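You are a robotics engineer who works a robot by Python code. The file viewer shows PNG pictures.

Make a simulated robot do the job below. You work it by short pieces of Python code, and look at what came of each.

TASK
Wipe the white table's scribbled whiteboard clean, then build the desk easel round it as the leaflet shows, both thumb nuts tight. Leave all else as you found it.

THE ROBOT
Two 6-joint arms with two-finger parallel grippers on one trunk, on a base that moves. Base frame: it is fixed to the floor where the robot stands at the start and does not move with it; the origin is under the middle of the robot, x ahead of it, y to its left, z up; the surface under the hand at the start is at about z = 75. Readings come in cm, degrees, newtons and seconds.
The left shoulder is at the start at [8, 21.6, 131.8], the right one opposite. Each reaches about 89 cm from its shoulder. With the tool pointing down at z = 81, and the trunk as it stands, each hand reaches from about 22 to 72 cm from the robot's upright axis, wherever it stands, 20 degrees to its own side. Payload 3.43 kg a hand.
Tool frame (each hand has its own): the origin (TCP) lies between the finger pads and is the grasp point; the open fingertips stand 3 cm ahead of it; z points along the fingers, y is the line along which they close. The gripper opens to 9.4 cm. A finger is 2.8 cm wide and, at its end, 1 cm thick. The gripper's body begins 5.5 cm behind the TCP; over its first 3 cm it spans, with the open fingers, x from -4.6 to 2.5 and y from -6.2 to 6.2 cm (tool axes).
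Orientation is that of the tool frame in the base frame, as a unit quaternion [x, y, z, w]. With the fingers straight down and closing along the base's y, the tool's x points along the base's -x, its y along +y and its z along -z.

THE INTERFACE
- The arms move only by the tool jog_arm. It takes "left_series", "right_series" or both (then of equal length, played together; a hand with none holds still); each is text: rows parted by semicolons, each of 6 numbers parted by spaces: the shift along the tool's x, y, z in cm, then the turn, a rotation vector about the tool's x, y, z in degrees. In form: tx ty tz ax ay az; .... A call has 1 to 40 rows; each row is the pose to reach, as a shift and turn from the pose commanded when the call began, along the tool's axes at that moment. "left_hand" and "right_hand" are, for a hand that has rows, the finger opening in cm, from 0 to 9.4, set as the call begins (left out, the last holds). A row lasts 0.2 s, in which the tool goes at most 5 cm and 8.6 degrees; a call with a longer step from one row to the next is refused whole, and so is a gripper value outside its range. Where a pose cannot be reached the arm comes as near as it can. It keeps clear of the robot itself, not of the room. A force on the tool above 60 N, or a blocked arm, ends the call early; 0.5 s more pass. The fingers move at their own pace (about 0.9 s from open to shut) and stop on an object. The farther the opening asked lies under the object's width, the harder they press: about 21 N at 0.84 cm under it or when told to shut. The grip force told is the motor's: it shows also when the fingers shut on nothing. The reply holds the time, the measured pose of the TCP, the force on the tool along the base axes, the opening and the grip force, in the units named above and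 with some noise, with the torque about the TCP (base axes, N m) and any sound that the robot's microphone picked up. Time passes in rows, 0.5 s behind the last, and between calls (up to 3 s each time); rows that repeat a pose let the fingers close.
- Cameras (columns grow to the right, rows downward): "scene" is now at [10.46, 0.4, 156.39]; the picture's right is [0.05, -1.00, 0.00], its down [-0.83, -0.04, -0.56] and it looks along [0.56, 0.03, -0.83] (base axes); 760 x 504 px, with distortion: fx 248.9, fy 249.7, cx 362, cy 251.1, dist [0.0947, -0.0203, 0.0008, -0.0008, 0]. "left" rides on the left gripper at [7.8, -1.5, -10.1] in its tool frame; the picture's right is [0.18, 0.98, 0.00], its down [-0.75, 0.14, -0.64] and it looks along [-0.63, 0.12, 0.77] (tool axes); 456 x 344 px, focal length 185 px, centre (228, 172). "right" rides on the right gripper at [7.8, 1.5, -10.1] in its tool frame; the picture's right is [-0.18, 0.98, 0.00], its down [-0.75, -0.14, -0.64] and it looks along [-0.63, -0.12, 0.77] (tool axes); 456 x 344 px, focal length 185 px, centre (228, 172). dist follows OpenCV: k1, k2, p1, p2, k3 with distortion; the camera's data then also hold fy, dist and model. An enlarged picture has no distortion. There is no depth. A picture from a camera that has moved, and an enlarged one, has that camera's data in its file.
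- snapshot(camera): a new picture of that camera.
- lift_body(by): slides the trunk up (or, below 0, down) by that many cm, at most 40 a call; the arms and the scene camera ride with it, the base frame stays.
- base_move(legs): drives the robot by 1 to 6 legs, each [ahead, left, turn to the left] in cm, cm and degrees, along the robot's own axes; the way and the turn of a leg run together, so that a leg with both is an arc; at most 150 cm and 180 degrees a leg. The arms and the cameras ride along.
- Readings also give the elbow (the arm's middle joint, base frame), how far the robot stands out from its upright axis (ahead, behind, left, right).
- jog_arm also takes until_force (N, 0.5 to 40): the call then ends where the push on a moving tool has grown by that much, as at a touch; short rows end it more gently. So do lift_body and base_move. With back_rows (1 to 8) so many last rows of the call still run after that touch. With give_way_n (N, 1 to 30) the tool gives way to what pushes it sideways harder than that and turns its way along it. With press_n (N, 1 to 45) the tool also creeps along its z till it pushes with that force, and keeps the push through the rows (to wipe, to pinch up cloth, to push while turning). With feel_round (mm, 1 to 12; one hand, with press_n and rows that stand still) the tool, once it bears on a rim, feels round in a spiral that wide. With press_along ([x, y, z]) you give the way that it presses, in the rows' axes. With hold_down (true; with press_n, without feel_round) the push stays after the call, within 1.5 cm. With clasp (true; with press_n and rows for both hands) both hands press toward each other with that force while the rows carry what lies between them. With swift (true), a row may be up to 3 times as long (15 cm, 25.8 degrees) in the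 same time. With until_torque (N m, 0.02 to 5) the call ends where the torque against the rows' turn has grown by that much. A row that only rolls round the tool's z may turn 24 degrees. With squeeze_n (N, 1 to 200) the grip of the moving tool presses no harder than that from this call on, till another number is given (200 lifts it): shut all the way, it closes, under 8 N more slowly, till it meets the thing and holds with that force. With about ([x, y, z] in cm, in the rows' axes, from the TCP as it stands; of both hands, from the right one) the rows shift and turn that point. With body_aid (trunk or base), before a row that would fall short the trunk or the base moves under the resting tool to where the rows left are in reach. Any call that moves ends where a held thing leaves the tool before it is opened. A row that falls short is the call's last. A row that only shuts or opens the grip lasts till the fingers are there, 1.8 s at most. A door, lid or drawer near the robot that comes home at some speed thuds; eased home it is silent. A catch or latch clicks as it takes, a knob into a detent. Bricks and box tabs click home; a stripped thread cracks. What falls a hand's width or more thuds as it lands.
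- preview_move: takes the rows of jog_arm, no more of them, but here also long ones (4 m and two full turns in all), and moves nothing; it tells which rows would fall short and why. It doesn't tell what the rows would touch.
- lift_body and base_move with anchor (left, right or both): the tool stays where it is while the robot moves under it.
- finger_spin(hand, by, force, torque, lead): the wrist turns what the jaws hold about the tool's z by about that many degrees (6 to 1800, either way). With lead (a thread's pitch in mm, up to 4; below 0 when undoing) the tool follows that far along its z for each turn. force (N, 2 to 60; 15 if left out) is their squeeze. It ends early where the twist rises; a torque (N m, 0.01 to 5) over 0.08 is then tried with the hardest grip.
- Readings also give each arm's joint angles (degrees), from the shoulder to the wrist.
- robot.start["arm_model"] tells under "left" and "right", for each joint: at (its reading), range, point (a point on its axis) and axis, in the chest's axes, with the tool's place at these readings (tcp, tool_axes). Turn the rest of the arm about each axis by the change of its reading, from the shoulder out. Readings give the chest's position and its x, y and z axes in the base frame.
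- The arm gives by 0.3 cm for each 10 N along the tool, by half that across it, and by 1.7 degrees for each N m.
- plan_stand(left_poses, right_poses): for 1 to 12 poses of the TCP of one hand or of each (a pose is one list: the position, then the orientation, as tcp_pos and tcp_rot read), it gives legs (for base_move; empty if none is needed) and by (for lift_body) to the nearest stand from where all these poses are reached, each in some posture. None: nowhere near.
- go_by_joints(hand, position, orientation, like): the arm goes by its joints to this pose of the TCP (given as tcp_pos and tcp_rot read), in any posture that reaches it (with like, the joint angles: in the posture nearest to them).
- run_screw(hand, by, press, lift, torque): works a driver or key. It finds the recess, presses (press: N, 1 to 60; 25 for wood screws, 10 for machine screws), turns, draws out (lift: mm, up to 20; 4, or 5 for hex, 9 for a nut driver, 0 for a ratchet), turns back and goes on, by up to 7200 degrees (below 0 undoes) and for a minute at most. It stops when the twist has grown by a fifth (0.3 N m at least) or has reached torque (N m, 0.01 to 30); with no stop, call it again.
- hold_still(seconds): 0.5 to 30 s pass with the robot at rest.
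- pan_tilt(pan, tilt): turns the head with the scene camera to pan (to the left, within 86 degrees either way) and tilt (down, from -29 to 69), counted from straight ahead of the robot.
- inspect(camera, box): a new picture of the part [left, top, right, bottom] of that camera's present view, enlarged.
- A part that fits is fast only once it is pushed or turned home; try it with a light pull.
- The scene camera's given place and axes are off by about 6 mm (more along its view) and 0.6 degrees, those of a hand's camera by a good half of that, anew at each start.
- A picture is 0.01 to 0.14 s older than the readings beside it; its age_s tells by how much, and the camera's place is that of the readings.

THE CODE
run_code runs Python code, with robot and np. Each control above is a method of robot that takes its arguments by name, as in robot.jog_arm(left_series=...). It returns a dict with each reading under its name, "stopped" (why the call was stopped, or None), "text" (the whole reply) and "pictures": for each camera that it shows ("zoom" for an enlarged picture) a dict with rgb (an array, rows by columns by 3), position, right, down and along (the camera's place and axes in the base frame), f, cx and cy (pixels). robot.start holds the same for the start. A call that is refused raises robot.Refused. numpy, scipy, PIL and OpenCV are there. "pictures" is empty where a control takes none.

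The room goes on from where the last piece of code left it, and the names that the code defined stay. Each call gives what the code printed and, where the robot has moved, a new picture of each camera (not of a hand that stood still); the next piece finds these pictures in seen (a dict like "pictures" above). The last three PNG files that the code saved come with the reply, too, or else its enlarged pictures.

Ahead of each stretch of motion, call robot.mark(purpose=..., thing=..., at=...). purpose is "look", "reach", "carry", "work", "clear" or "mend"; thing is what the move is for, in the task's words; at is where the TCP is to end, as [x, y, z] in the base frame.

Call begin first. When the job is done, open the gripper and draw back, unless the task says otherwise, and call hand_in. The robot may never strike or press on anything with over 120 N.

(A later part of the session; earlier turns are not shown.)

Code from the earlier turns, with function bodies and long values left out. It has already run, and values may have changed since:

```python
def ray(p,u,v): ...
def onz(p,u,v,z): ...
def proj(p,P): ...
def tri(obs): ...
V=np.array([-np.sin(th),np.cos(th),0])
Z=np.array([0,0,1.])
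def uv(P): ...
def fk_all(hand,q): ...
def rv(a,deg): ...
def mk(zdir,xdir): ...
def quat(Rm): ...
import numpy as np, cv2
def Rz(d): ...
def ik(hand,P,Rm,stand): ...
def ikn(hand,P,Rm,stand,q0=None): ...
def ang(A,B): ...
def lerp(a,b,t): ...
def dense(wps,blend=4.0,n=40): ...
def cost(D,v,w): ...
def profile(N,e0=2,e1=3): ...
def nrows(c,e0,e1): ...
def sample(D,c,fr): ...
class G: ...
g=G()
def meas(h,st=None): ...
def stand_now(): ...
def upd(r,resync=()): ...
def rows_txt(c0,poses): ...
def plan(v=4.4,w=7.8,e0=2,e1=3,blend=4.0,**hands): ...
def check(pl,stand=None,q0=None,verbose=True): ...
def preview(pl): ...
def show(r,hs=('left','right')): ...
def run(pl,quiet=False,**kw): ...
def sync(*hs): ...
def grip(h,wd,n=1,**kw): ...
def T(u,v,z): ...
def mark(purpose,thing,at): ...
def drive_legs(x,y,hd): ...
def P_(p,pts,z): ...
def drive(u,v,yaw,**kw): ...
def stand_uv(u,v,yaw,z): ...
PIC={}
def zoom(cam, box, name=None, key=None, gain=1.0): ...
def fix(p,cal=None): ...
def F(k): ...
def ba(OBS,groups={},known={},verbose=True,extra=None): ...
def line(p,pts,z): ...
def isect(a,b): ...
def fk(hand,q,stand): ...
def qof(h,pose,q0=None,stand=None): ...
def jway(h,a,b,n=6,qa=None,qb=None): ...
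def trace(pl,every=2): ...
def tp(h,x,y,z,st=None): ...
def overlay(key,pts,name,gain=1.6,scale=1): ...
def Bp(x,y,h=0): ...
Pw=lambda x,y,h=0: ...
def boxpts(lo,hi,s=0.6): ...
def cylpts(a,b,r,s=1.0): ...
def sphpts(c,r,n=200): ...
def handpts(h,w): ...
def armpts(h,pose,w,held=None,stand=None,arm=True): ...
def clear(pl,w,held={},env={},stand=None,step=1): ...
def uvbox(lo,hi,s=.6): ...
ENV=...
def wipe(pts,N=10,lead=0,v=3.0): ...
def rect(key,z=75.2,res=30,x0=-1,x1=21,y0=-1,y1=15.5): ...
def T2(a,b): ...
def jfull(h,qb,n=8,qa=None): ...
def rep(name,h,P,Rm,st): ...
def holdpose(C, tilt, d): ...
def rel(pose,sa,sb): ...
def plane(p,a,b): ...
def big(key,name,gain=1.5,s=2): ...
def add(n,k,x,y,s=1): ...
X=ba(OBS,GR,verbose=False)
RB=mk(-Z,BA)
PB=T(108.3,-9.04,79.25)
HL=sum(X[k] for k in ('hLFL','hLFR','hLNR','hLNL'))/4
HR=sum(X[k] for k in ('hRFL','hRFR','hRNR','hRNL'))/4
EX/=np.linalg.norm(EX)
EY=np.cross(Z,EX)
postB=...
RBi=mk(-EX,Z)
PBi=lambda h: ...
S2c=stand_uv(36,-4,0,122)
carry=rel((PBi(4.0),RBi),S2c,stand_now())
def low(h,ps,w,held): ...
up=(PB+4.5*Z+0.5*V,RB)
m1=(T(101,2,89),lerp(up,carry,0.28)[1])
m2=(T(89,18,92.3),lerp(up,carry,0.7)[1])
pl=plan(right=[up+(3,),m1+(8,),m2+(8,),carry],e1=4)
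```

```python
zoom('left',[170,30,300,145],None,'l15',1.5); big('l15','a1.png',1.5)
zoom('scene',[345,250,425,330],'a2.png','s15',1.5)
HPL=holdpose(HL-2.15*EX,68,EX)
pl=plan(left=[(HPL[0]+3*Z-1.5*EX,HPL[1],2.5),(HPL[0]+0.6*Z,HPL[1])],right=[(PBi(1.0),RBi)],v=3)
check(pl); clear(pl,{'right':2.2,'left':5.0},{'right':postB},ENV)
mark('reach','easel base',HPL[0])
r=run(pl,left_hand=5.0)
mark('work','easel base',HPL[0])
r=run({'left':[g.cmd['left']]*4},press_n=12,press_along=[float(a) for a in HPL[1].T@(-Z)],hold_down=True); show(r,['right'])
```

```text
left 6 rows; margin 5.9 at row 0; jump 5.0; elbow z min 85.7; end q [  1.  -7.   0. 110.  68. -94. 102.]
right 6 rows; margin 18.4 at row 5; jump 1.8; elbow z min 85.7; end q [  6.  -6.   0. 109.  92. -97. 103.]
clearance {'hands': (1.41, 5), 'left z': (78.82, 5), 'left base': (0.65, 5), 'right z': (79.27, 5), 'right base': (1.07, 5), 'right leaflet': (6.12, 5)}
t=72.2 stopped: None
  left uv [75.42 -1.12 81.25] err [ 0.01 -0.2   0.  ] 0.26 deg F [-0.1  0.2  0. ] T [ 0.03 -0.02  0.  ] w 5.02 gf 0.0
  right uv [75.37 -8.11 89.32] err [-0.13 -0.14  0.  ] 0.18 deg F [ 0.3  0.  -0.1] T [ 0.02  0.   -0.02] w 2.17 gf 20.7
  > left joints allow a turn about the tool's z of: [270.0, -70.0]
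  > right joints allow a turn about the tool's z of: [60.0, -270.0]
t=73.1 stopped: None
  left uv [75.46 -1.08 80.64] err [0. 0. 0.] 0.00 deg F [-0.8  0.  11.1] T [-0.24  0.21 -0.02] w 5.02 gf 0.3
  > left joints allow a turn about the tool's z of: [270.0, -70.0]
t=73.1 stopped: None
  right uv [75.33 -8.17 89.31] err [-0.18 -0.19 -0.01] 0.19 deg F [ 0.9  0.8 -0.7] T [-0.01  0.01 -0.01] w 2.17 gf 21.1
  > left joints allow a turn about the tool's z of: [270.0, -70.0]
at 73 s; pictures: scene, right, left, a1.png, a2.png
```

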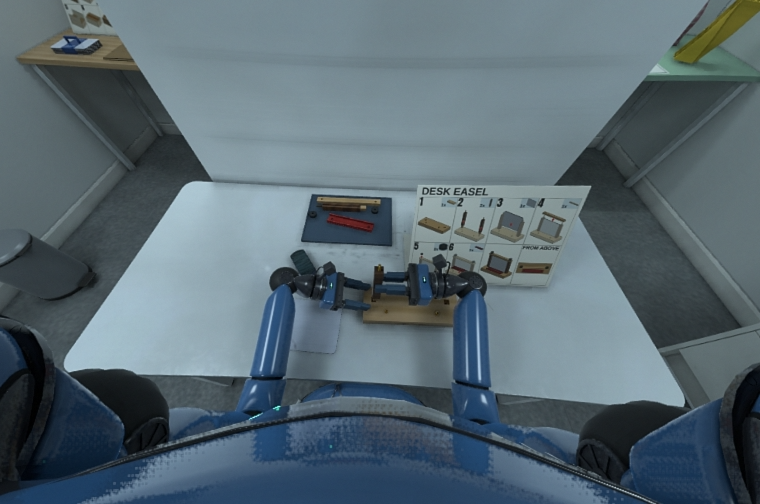

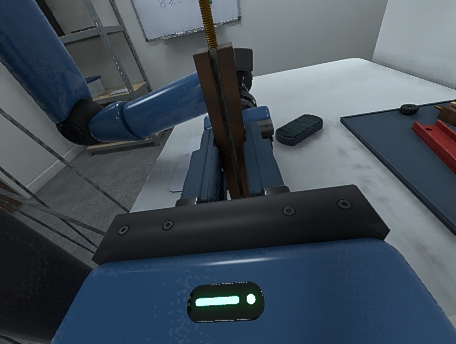

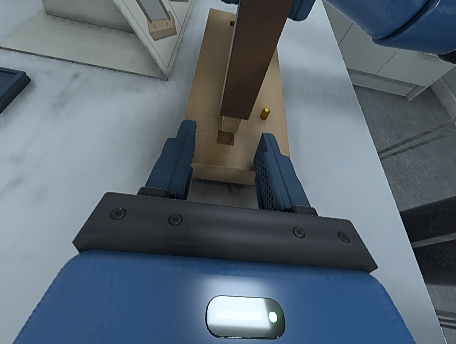

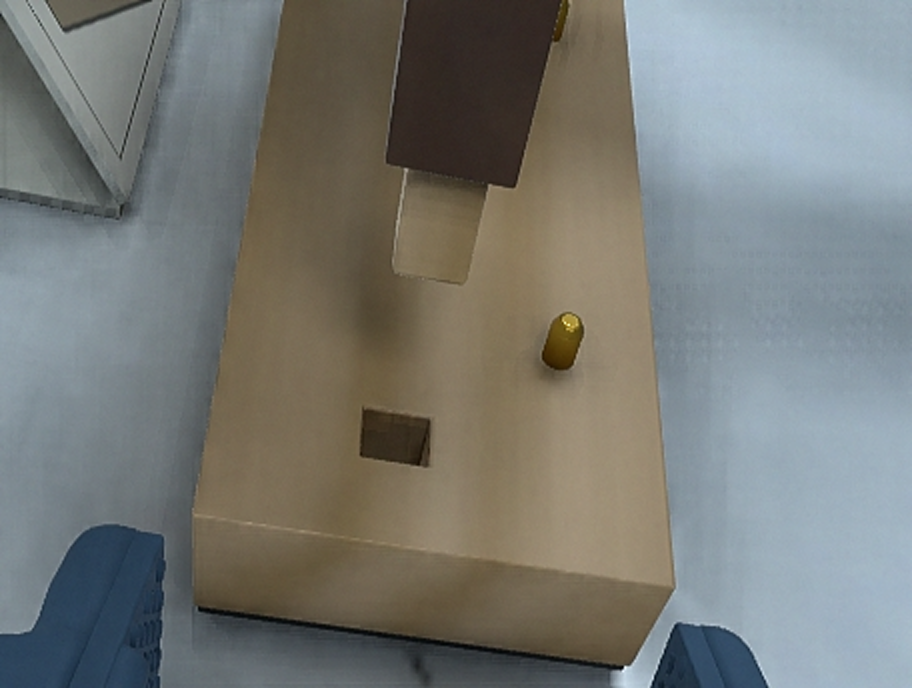

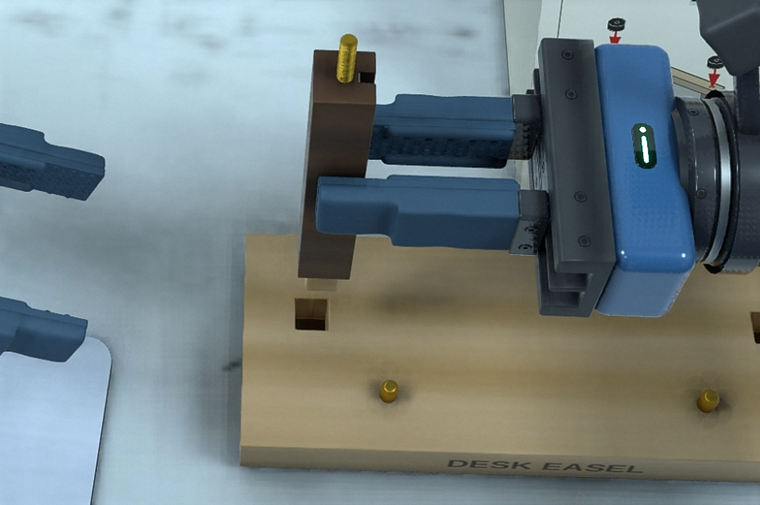

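```python
zoom('left',[195,100,271,157],None,'l16',1.5); big('l16','a1.png',1.9)
zoom('scene',[358,278,398,308],None,'s16',1.5); big('s16','a2.png',1.7,1.5)
zoom('scene',[345,250,425,330],'a3.png','s16w',1.5)
print(PIC['s16']['f'],PIC['l16']['f'])
```

```text
4137.0 1108.6
at 73 s; pictures: a1.png, a2.png, a3.png
```

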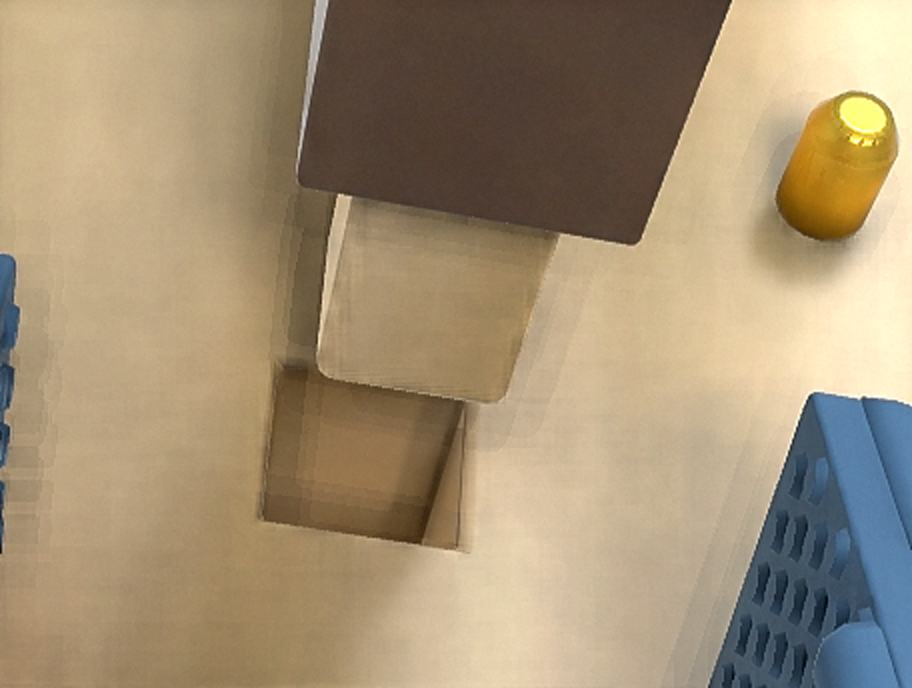

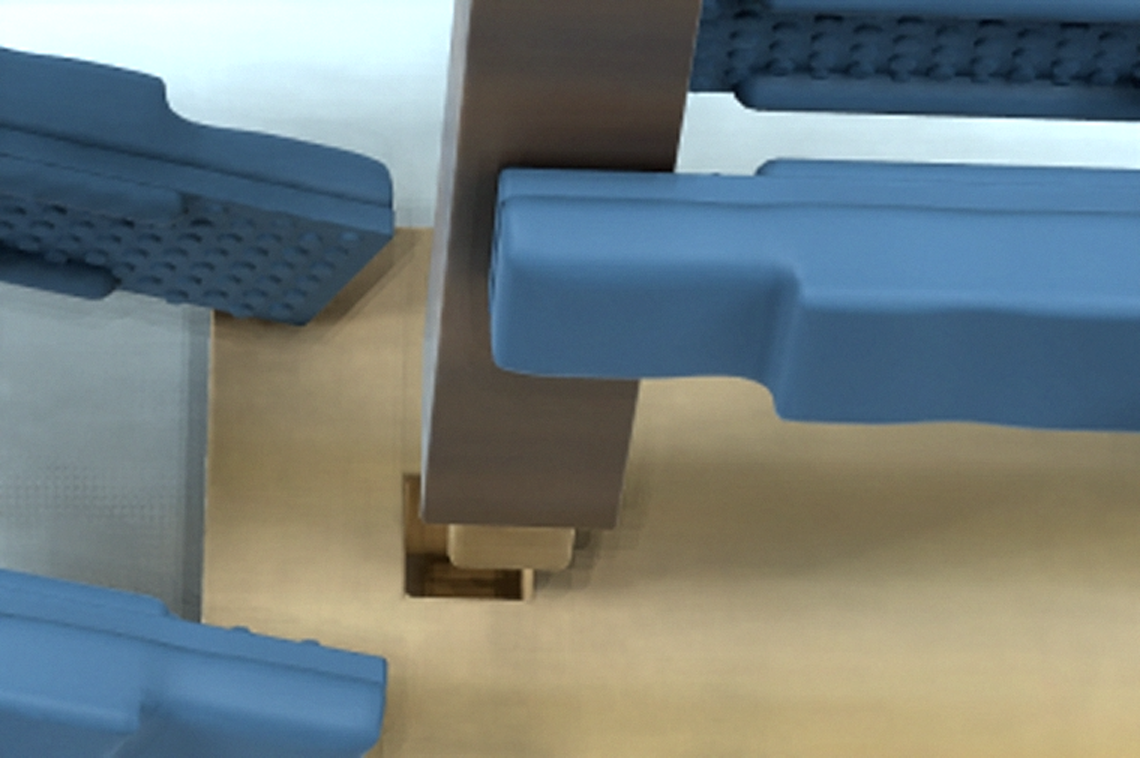

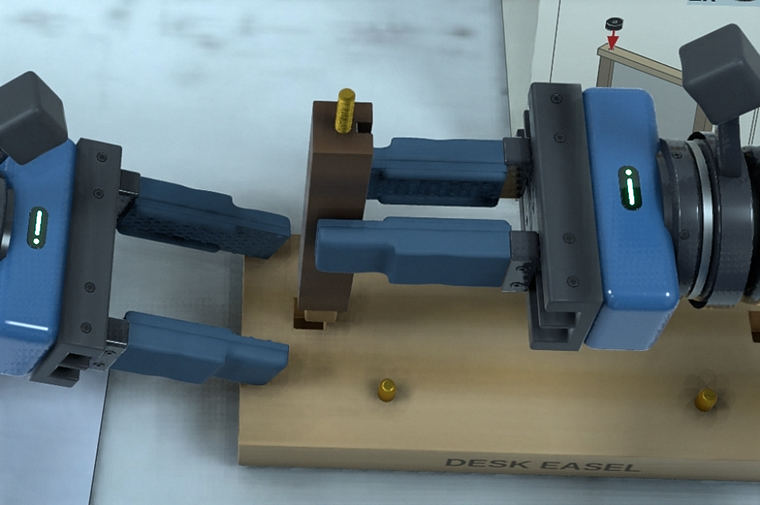

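```python
def e3(P,o=None): P=P-(HL if o is None else o); return np.array([P@EX,P@EY,P[2]])
pl_,ps_=F('l16'),F('s16')
hNL,e=tri([(pl_,459/2,549/2),(ps_,405/1.5,597/1.5)]); print('hole NL',e3(hNL),e)
hFL,e=tri([(pl_,261/2,519/2),(ps_,403/1.5,474/1.5)]); print('hole FL',e3(hFL),e)
sNL,e=tri([(pl_,637/2,245/2),(ps_,424/1.5,522/1.5)]); print('shoulder NL',e3(sNL),e)
zh=HL[2]
print('scene hole',[e3(onz(ps_,a/1.5,b/1.5,zh)) for a,b in [(403,474),(405,597),(533,600)]])
print('left hole',[e3(onz(pl_,a/2,b/2,zh)) for a,b in [(261,519),(459,549),(277,366)]])
for dz in (0,-.15):
    zs=sNL[2]+dz
    print('scene shoulder',[e3(onz(ps_,a/1.5,b/1.5,zs)) for a,b in [(424,522),(615,528)]],'left',[e3(onz(pl_,a/2,b/2,zs)) for a,b in [(298,185),(637,245)]])
def onplane(p,a,b,n,P0):
    o,d=ray(p,a,b); return o+d*((P0-o)@n)/(d@n)
print('tenon left face',[e3(onplane(pl_,a/2,b/2,EX,sNL+0.37*EX)) for a,b in [(349,197),(558,234),(322,375),(505,404)]])
print('post left face',[e3(onplane(pl_,a/2,b/2,EX,sNL)) for a,b in [(327,0),(732,0),(298,185),(637,245)]])
pw=F('s16w'); print('post front face',[e3(onplane(pw,a,b,EY,sNL)) for a,b in [(312,153),(373,155),(300,310),(350,312)]])
print('model shoulder centre',e3(tp('right',-7.74,0,2.6)), 'tool axes',[e3(meas('right')[1][:,i],np.zeros(3)).round(3) for i in range(3)])
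```

```text
hole NL [-0.65 -0.78 -0.02] [0.01, 0.01]
hole FL [-0.69  0.73  0.04] [0.01, 0.01]
shoulder NL [-0.54 -1.25  3.22] [0.01, 0.01]
scene hole [array([-0.7 ,  0.74,  0.  ]), array([-0.65, -0.8 ,  0.  ]), array([ 0.83, -0.78,  0.  ])]
left hole [array([-0.66,  0.73,  0.  ]), array([-0.65, -0.77,  0.  ]), array([0.82, 0.75, 0.  ])]
scene shoulder [array([-0.54, -1.25,  3.22]), array([ 1.59, -1.25,  3.22])] left [array([-0.54,  0.89,  3.22]), array([-0.55, -1.26,  3.22])]
scene shoulder [array([-0.53, -1.18,  3.07]), array([ 1.6 , -1.18,  3.07])] left [array([-0.39,  0.89,  3.07]), array([-0.4 , -1.3 ,  3.07])]
tenon left face [array([-0.17,  0.54,  2.83]), array([-0.17, -0.84,  2.83]), array([-0.17,  0.47,  1.11]), array([-0.17, -0.85,  1.13])]
post left face [array([-0.54,  0.92,  4.63]), array([-0.54, -1.28,  5.13]), array([-0.54,  0.89,  3.22]), array([-0.54, -1.26,  3.22])]
post front face [array([-0.5 , -1.25, 17.31]), array([ 1.7 , -1.25, 17.29]), array([-0.46, -1.25,  3.19]), array([ 1.72, -1.25,  3.14])]
model shoulder centre [ 0.22 -0.11  3.3 ] tool axes [array([-0., -0.,  1.]), array([0., 1., 0.]), array([-1.,  0., -0.])]
at 73 s; pictures: none, as the robot has not moved
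```

```python
def nudge(h,d,n=2,**kw):
    c=g.cmd[h]; return run({h:[(c[0]+np.array(d)*k/n,c[1]) for k in range(1,n+1)]},**kw)
mark('carry','post',PBi(-2.15))
r=nudge('right',-0.45*EX+0.16*EY-0.65*Z)
zoom('left',[195,100,271,157],None,'l17',1.5); big('l17','a1.png',1.9)
zoom('scene',[358,278,398,308],None,'s17',1.5); big('s17','a2.png',1.7,1.5)
```

```text
t=74.7 stopped: None
  right uv [75.49 -7.73 88.56] err [-0.18 -0.2  -0.11] 0.19 deg F [ 0.2 -0.5 -0.3] T [-0.04 -0.03  0.01] w 2.17 gf 20.9
  > right joints allow a turn about the tool's z of: [70.0, -270.0]
at 75 s; pictures: scene, right, a1.png, a2.png
```

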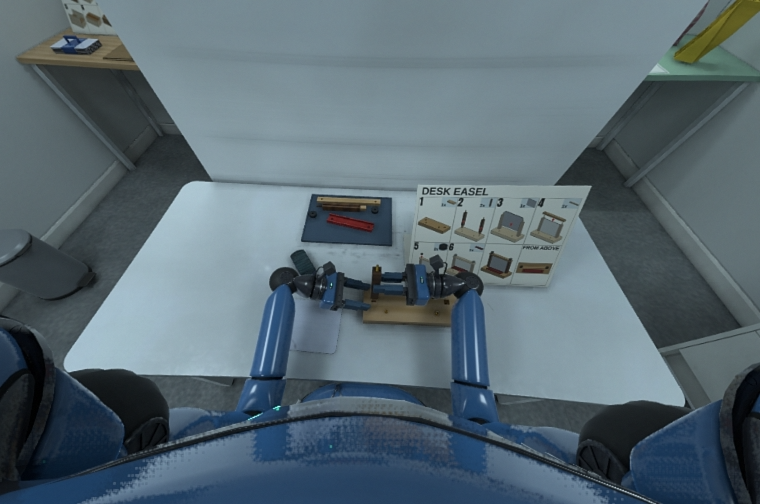

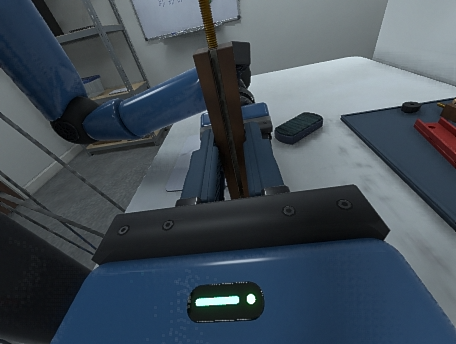

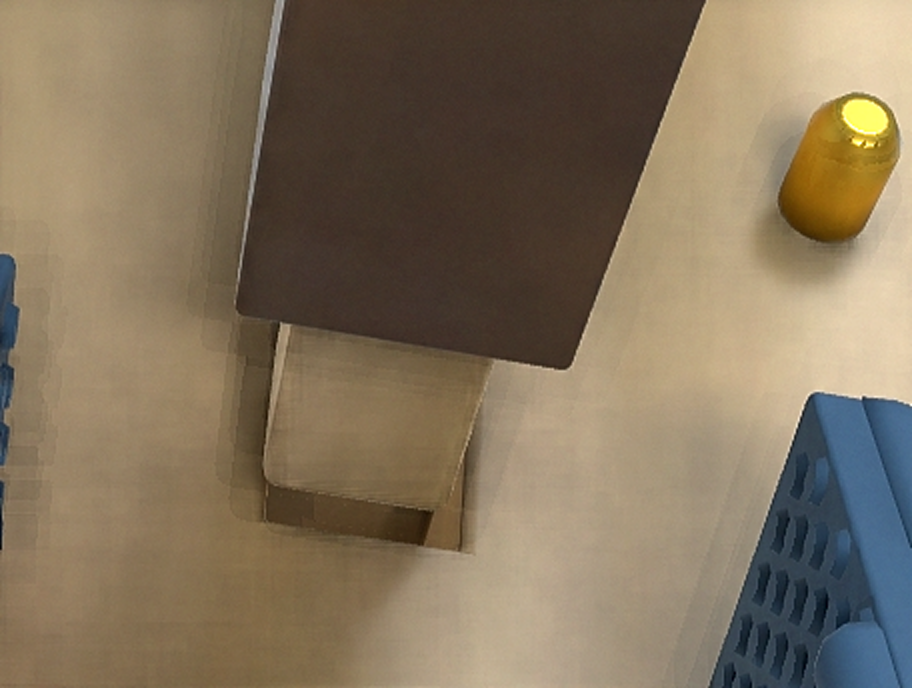

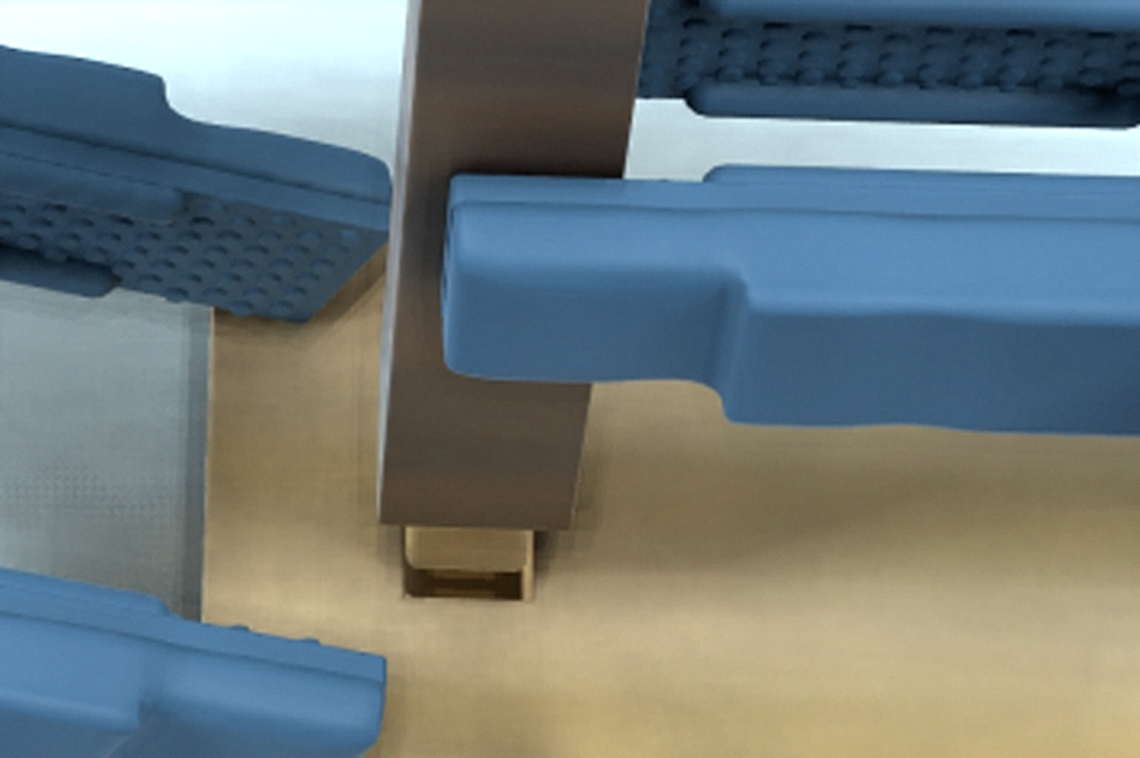

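```python
pl_,ps_=F('l17'),F('s17')
hNL,e=tri([(pl_,461/2,551/2),(ps_,405/1.5,597/1.5)]); print('hole NL',e3(hNL),e)
sNL,e=tri([(pl_,571/2,370/2),(ps_,381/1.5,523/1.5)]); print('shoulder NL',e3(sNL),e)
print('scene hole',[e3(onz(ps_,a/1.5,b/1.5,hNL[2])) for a,b in [(405,597),(534,600)]])
print('left hole',[e3(onz(pl_,a/2,b/2,hNL[2])) for a,b in [(263,521),(461,551)]])
print('scene shoulder',[e3(onz(ps_,a/1.5,b/1.5,sNL[2])) for a,b in [(381,523),(572,529)]],'left',[e3(onz(pl_,a/2,b/2,sNL[2])) for a,b in [(237,313),(571,370)]])
```

```text
hole NL [-0.66 -0.78 -0.02] [0.01, 0.01]
shoulder NL [-1.02 -0.99  2.53] [0.02, 0.02]
scene hole [array([-0.66, -0.78, -0.02]), array([ 0.84, -0.77, -0.02])]
left hole [array([-0.66,  0.73, -0.02]), array([-0.65, -0.77, -0.02])]
scene shoulder [array([-1.01, -0.97,  2.53]), array([ 1.14, -0.98,  2.53])] left [array([-1.03,  1.16,  2.53]), array([-1.03, -1.  ,  2.53])]
at 75 s; pictures: none, as the robot has not moved
```

```python
c=g.cmd['right']; P0=c[0]+0.02*EX-0.10*EY
mark('work','post',PBi(-2.15))
r=run({'right':[(P0-d*Z,c[1]) for d in (0.1,0.35,0.7,1.1,1.5,1.9,2.3,2.6,2.9)]},until_force=8); show(r,['left'])
zoom('left',[195,100,271,157],None,'l18',1.5); big('l18','a1.png',1.9)
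```

```text
t=77.1 stopped: stopped in row 9 (right hand): the force on the tool changed by as much as was asked; the commanded pose now lies on the row's line, as far along as the tool got
  right uv [75.41 -7.71 86.16] err [0. 0. 0.] 0.00 deg F [ 0.4 -0.7  1.1] T [-0.02 -0.03 -0.05] w 2.17 gf 21.1
  > right joints allow a turn about the tool's z of: [70.0, -270.0]
  > stopped in row 9 (right hand): the force on the tool changed by as much as was asked; the commanded pose now lies on the row's line, as far along as the tool got
t=77.1 stopped: stopped in row 9 (right hand): the force on the tool changed by as much as was asked; the commanded pose now lies on the row's line, as far along as the tool got
  left uv [75.47 -1.08 80.63] err [ 0.01  0.   -0.01] 0.10 deg F [-0.3 -0.4 13.9] T [-0.29  0.25  0.04] w 5.02 gf 0.0
  > right joints allow a turn about the tool's z of: [70.0, -270.0]
  > stopped in row 9 (right hand): the force on the tool changed by as much as was asked; the commanded pose now lies on the row's line, as far along as the tool got
at 77 s; pictures: scene, right, a1.png
```

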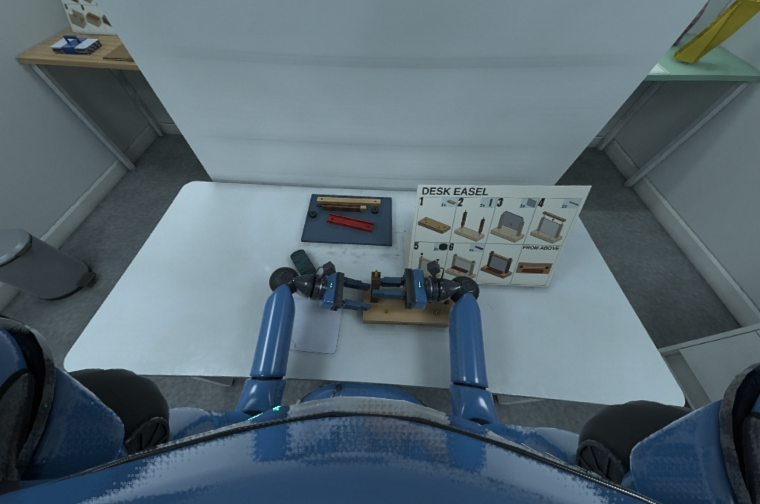

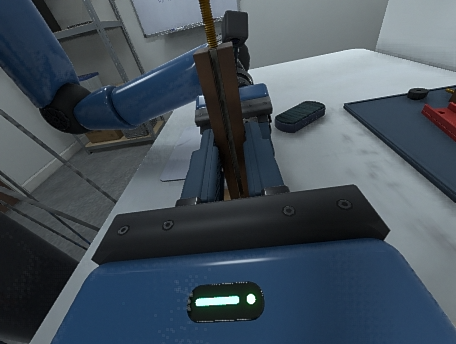

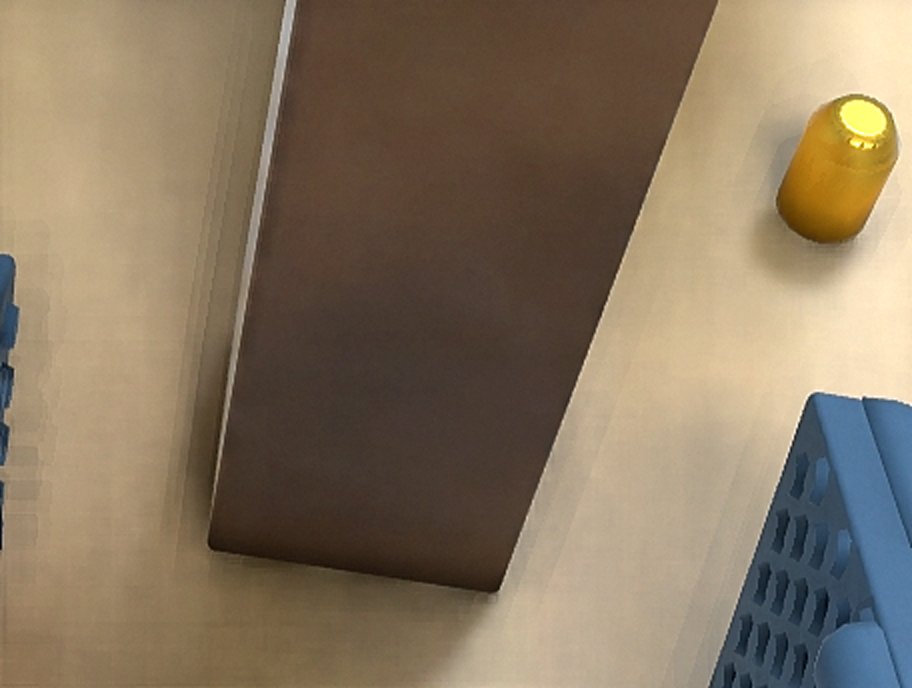

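```python
mark('work','post',PBi(-2.2))
r=run({'right':[g.cmd['right']]*5},press_n=20,press_along=[-1.,0,0])
zoom('left',[195,100,271,157],None,'l19',1.5); big('l19','a1.png',1.9)
zoom('scene',[358,278,398,308],None,'s19',1.5); big('s19','a2.png',1.7,1.5)
```

```text
t=78.3 stopped: None
  right uv [75.48 -7.69 86.11] err [0. 0. 0.] 0.00 deg F [ 0.2 -0.8 18. ] T [0.32 0.08 0.04] w 2.17 gf 20.8
  > right joints allow a turn about the tool's z of: [70.0, -260.0]
at 78 s; pictures: scene, right, a1.png, a2.png
```

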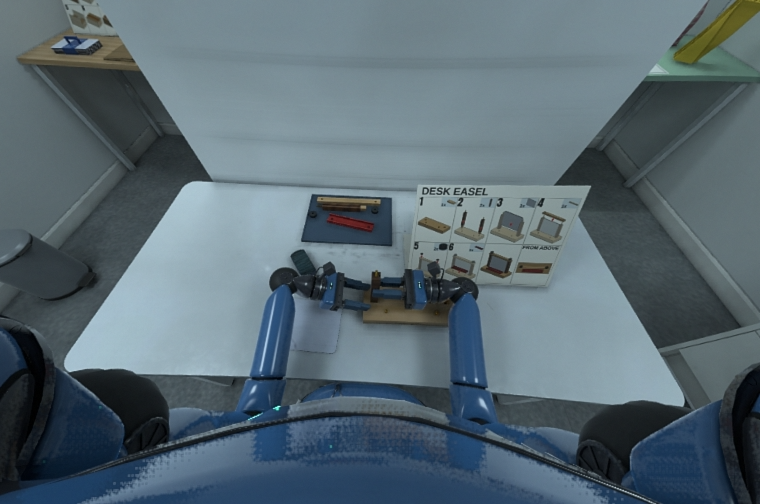

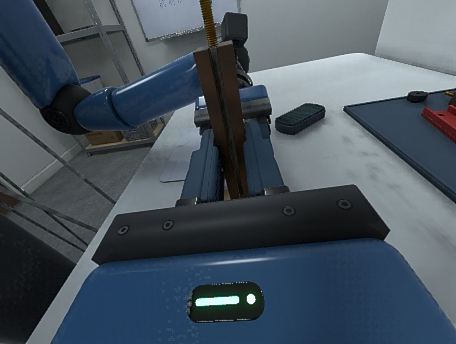

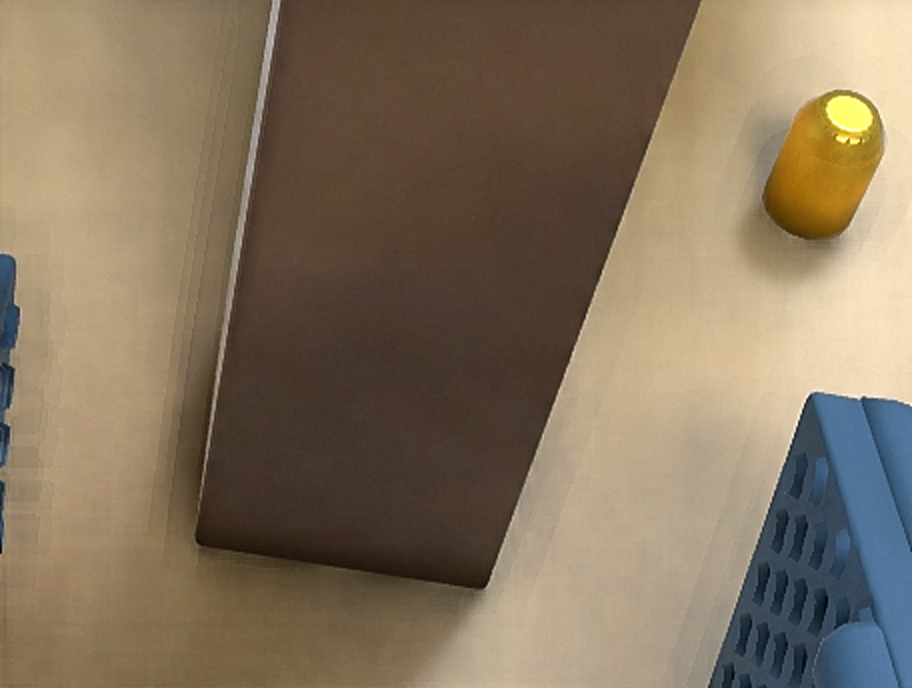

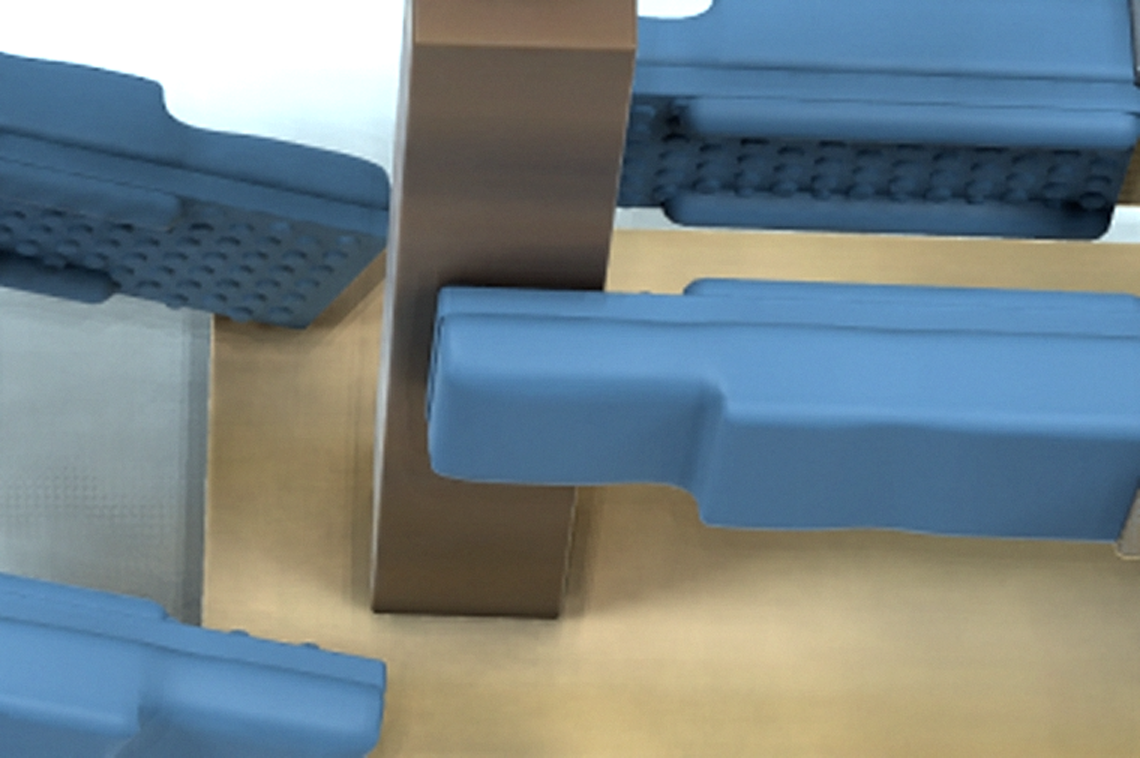

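```python
pl_,ps_=F('l19'),F('s19')
sNL,e=tri([(pl_,487/2,589/2),(ps_,373/1.5,611/1.5)]); print('shoulder NL',e3(sNL),e)
print('on plane: scene',[e3(onz(ps_,a/1.5,b/1.5,HL[2]-.02)) for a,b in [(373,611),(559,618)]],'left',[e3(onz(pl_,a/2,b/2,HL[2]-.02)) for a,b in [(197,543),(487,589)]])
for k,q in (('l17',(864,116)),('l18',(862,117)),('l19',(848,113))): print(k,e3(onz(F(k),q[0]/2,q[1]/2,HL[2]+1.0)))
print('top',[e3(onplane(ps_,a/1.5,b/1.5,EY,sNL)) for a,b in [(414,43),(634,49)]])
```

```text
shoulder NL [-1.07 -1.22  0.3 ] [0.06, 0.06]
on plane: scene [array([-1.03, -1.03, -0.02]), array([ 1.13, -1.05, -0.02])] left [array([-0.87,  0.9 , -0.02]), array([-0.88, -1.31, -0.02])]
l17 [ 3.59 -3.72  1.  ]
l18 [ 3.65 -3.9   1.  ]
l19 [ 3.79 -3.96  1.  ]
top [array([-1.01, -1.22, 14.46]), array([ 1.11, -1.22, 14.47])]
at 78 s; pictures: none, as the robot has not moved
```

```python
c=g.cmd['right']; z_seat=c[0][2]
r=run({'right':[(c[0]+d*Z,c[1]) for d in (0.25,0.45,0.55,0.55,0.55)]}); print(meas('right')[0][2]-z_seat)
zoom('left',[195,100,271,157],None,'l20',1.5); big('l20','a1.png',1.9)
```

```text
t=79.5 stopped: None
  right uv [75.45 -7.52 86.1 ] err [ 0.01  0.17 -0.56] 0.28 deg F [-0.5  0.2  4.4] T [ 0.21 -0.01 -0.01] w 2.17 gf 20.6
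  > right joints allow a turn about the tool's z of: [70.0, -270.0]
-0.010000000000005116
at 80 s; pictures: scene, right, a1.png
```

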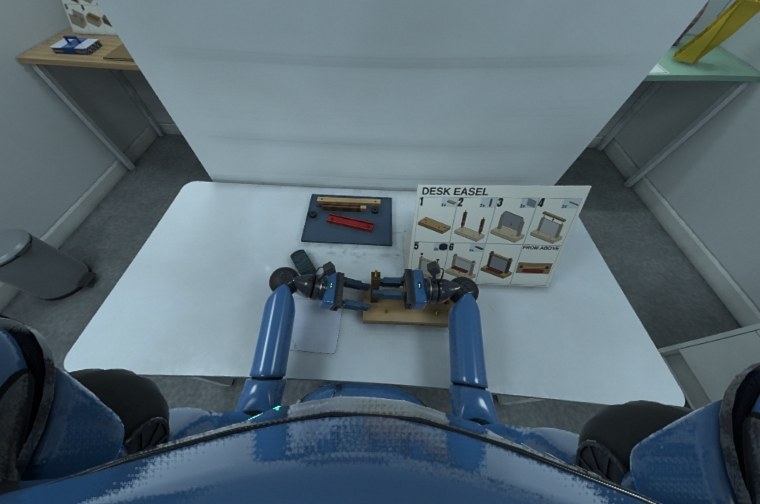

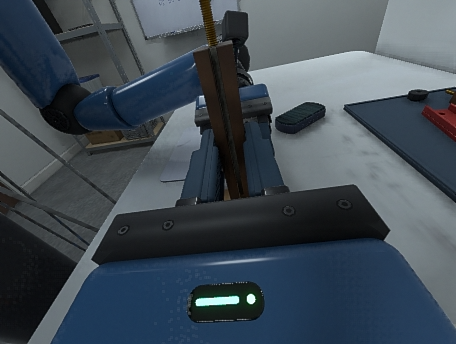

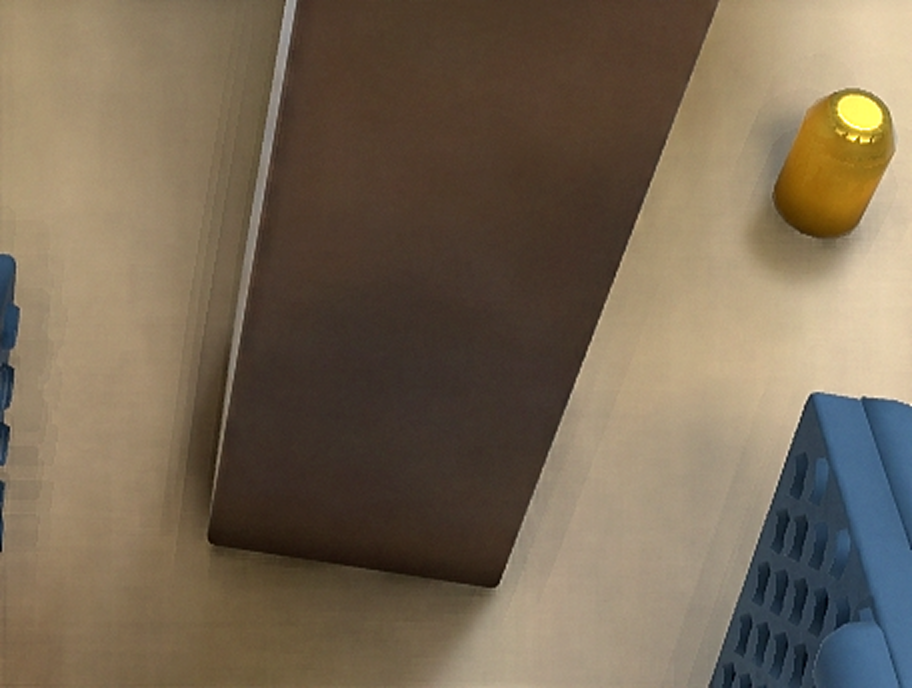

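```python
c=g.cmd['right']
r=run({'right':[(c[0]+d*Z,c[1]) for d in (0.2,0.35,0.35,0.35)]}); print(meas('right')[0][2]-z_seat)
zoom('left',[195,100,271,157],None,'l21',1.5); big('l21','a1.png',1.9)
```

```text
t=80.4 stopped: None
  right uv [75.48 -7.65 86.17] err [ 0.01  0.04 -0.84] 0.84 deg F [ 0.4  0.8 -0.2] T [-0.01 -0.03 -0.02] w 2.17 gf 20.7
  > right joints allow a turn about the tool's z of: [70.0, -270.0]
0.060000000000002274
at 80 s; pictures: scene, right, a1.png
```

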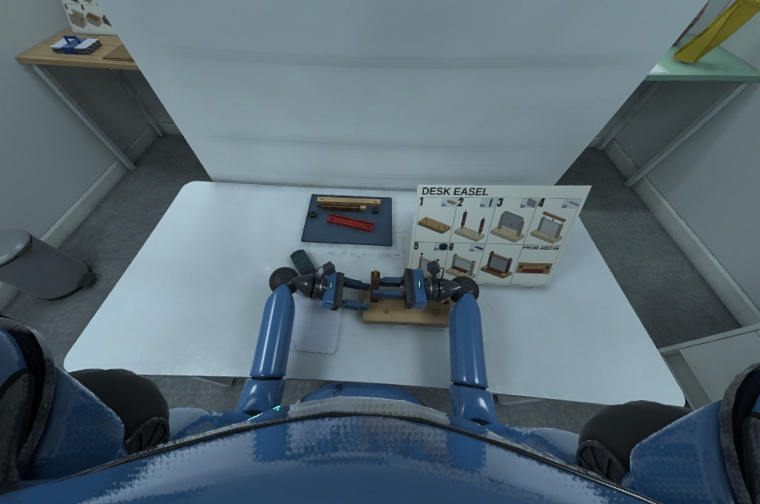

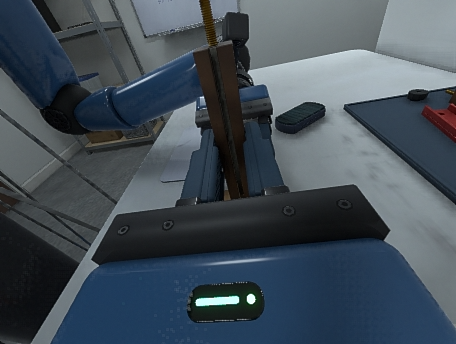

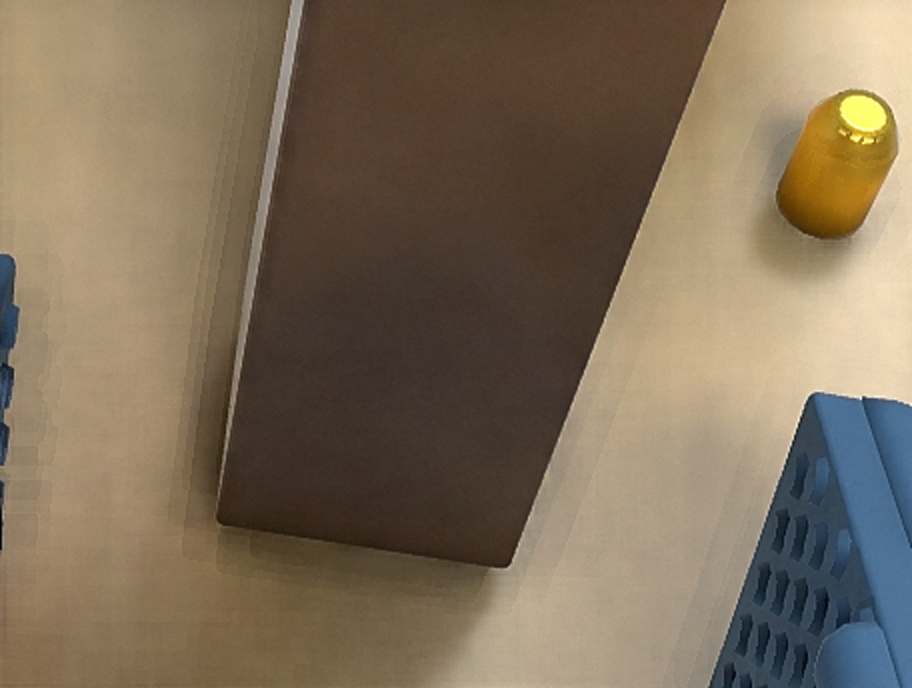

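```python
sync('right')
r=run({'right':[g.cmd['right']]*8},press_n=36,press_along=[-1.,0,0]); print(meas('right')[0][2]-z_seat)
zoom('left',[195,100,271,157],None,'l22',1.5); big('l22','a1.png',1.9)
zoom('scene',[358,278,398,308],None,'s22',1.5); big('s22','a2.png',1.7,1.5)
```

```text
t=82.4 stopped: None
  right uv [75.34 -7.55 84.24] err [0. 0. 0.] 0.00 deg F [-1.7 -0.9 18. ] T [0.41 0.11 0.01] w 2.17 gf 20.1
  > right joints allow a turn about the tool's z of: [80.0, -260.0]
-1.8700000000000045
at 82 s; pictures: scene, right, a1.png, a2.png
```

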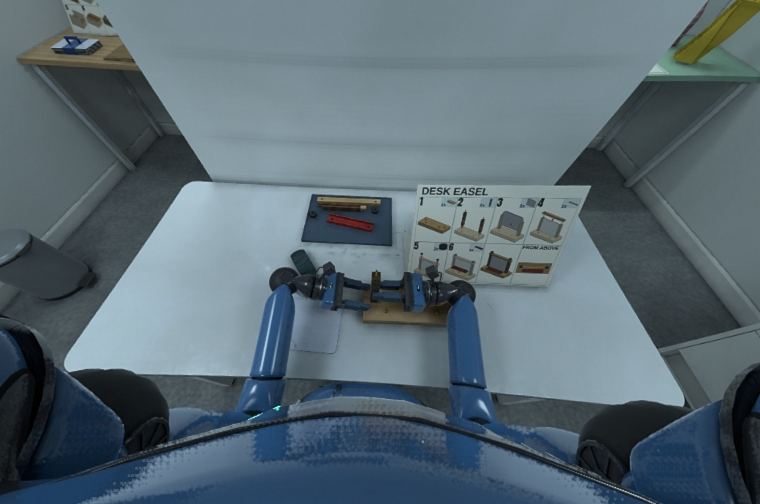

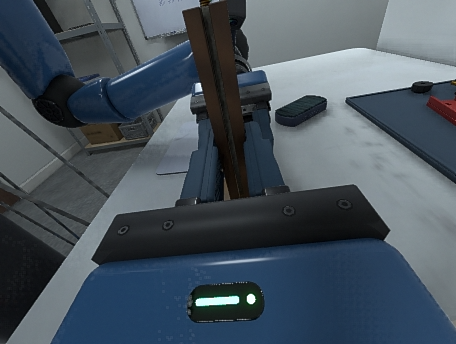

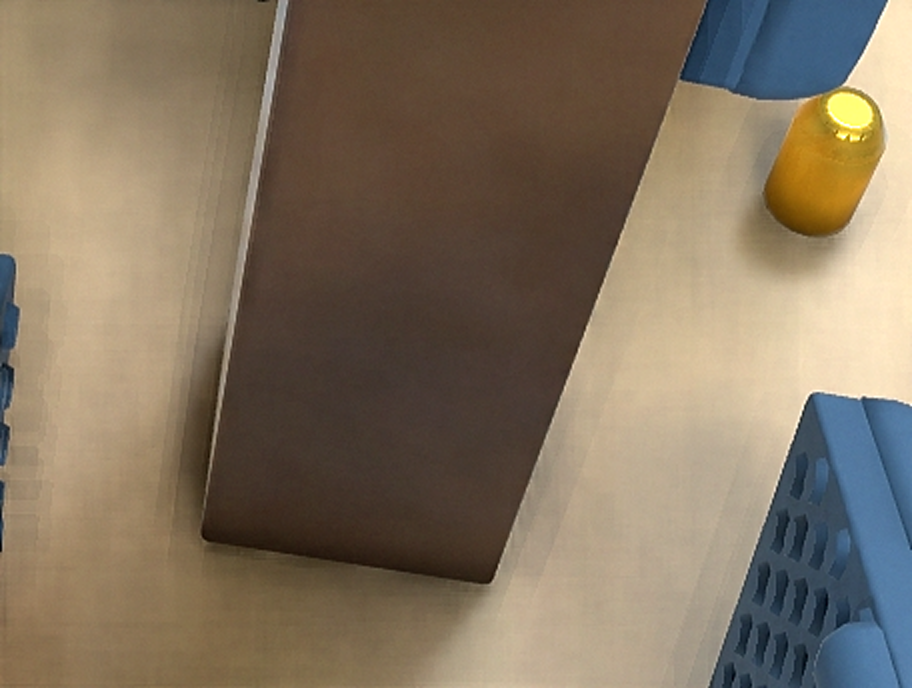

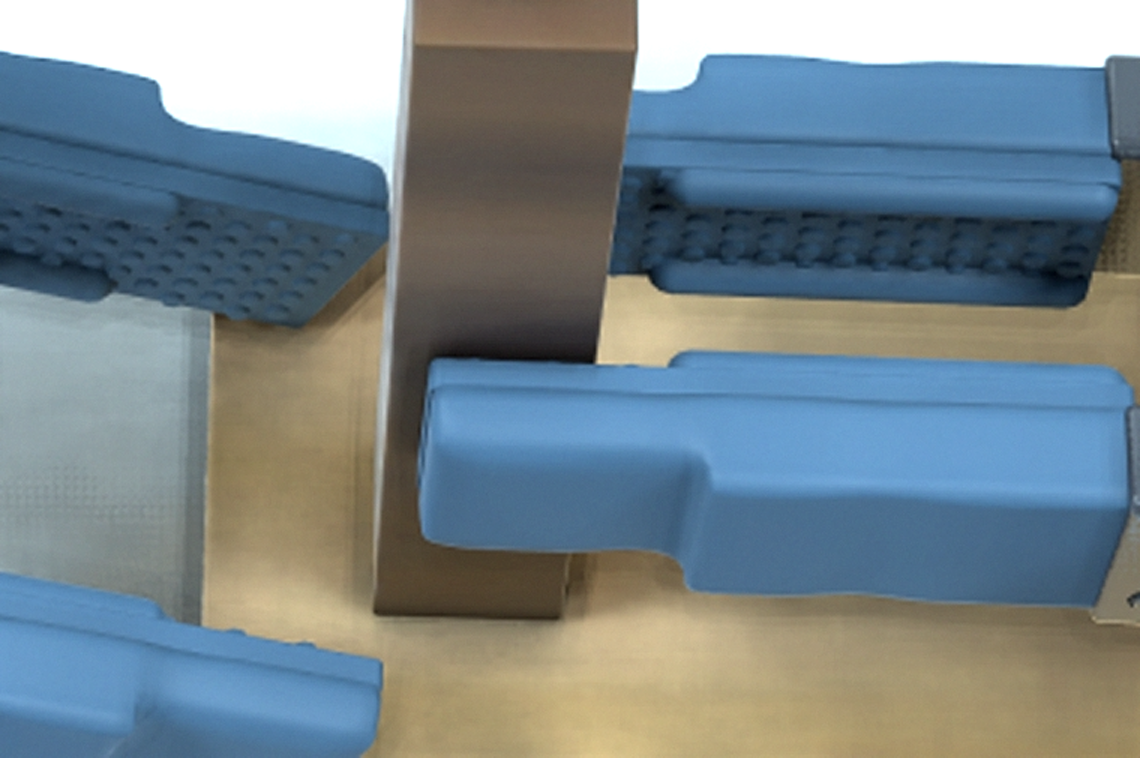

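```python
c=g.cmd['right']; z2=c[0][2]
r=run({'right':[(c[0]+d*Z,c[1]) for d in (0.4,0.75,0.95,0.95,0.95)]}); print(meas('right')[0][2]-z2)
zoom('left',[195,100,271,157],None,'l23',1.5); big('l23','a1.png',1.9)
```

```text
t=83.8 stopped: None
  right uv [75.44 -7.58 84.56] err [ 0.09 -0.05 -0.63] 0.64 deg F [ 0.8  1.4 -0.8] T [ 0.1  -0.05  0.01] w 2.17 gf 20.9
  > right joints allow a turn about the tool's z of: [70.0, -260.0]
0.3200000000000074
at 84 s; pictures: scene, right, a1.png
```

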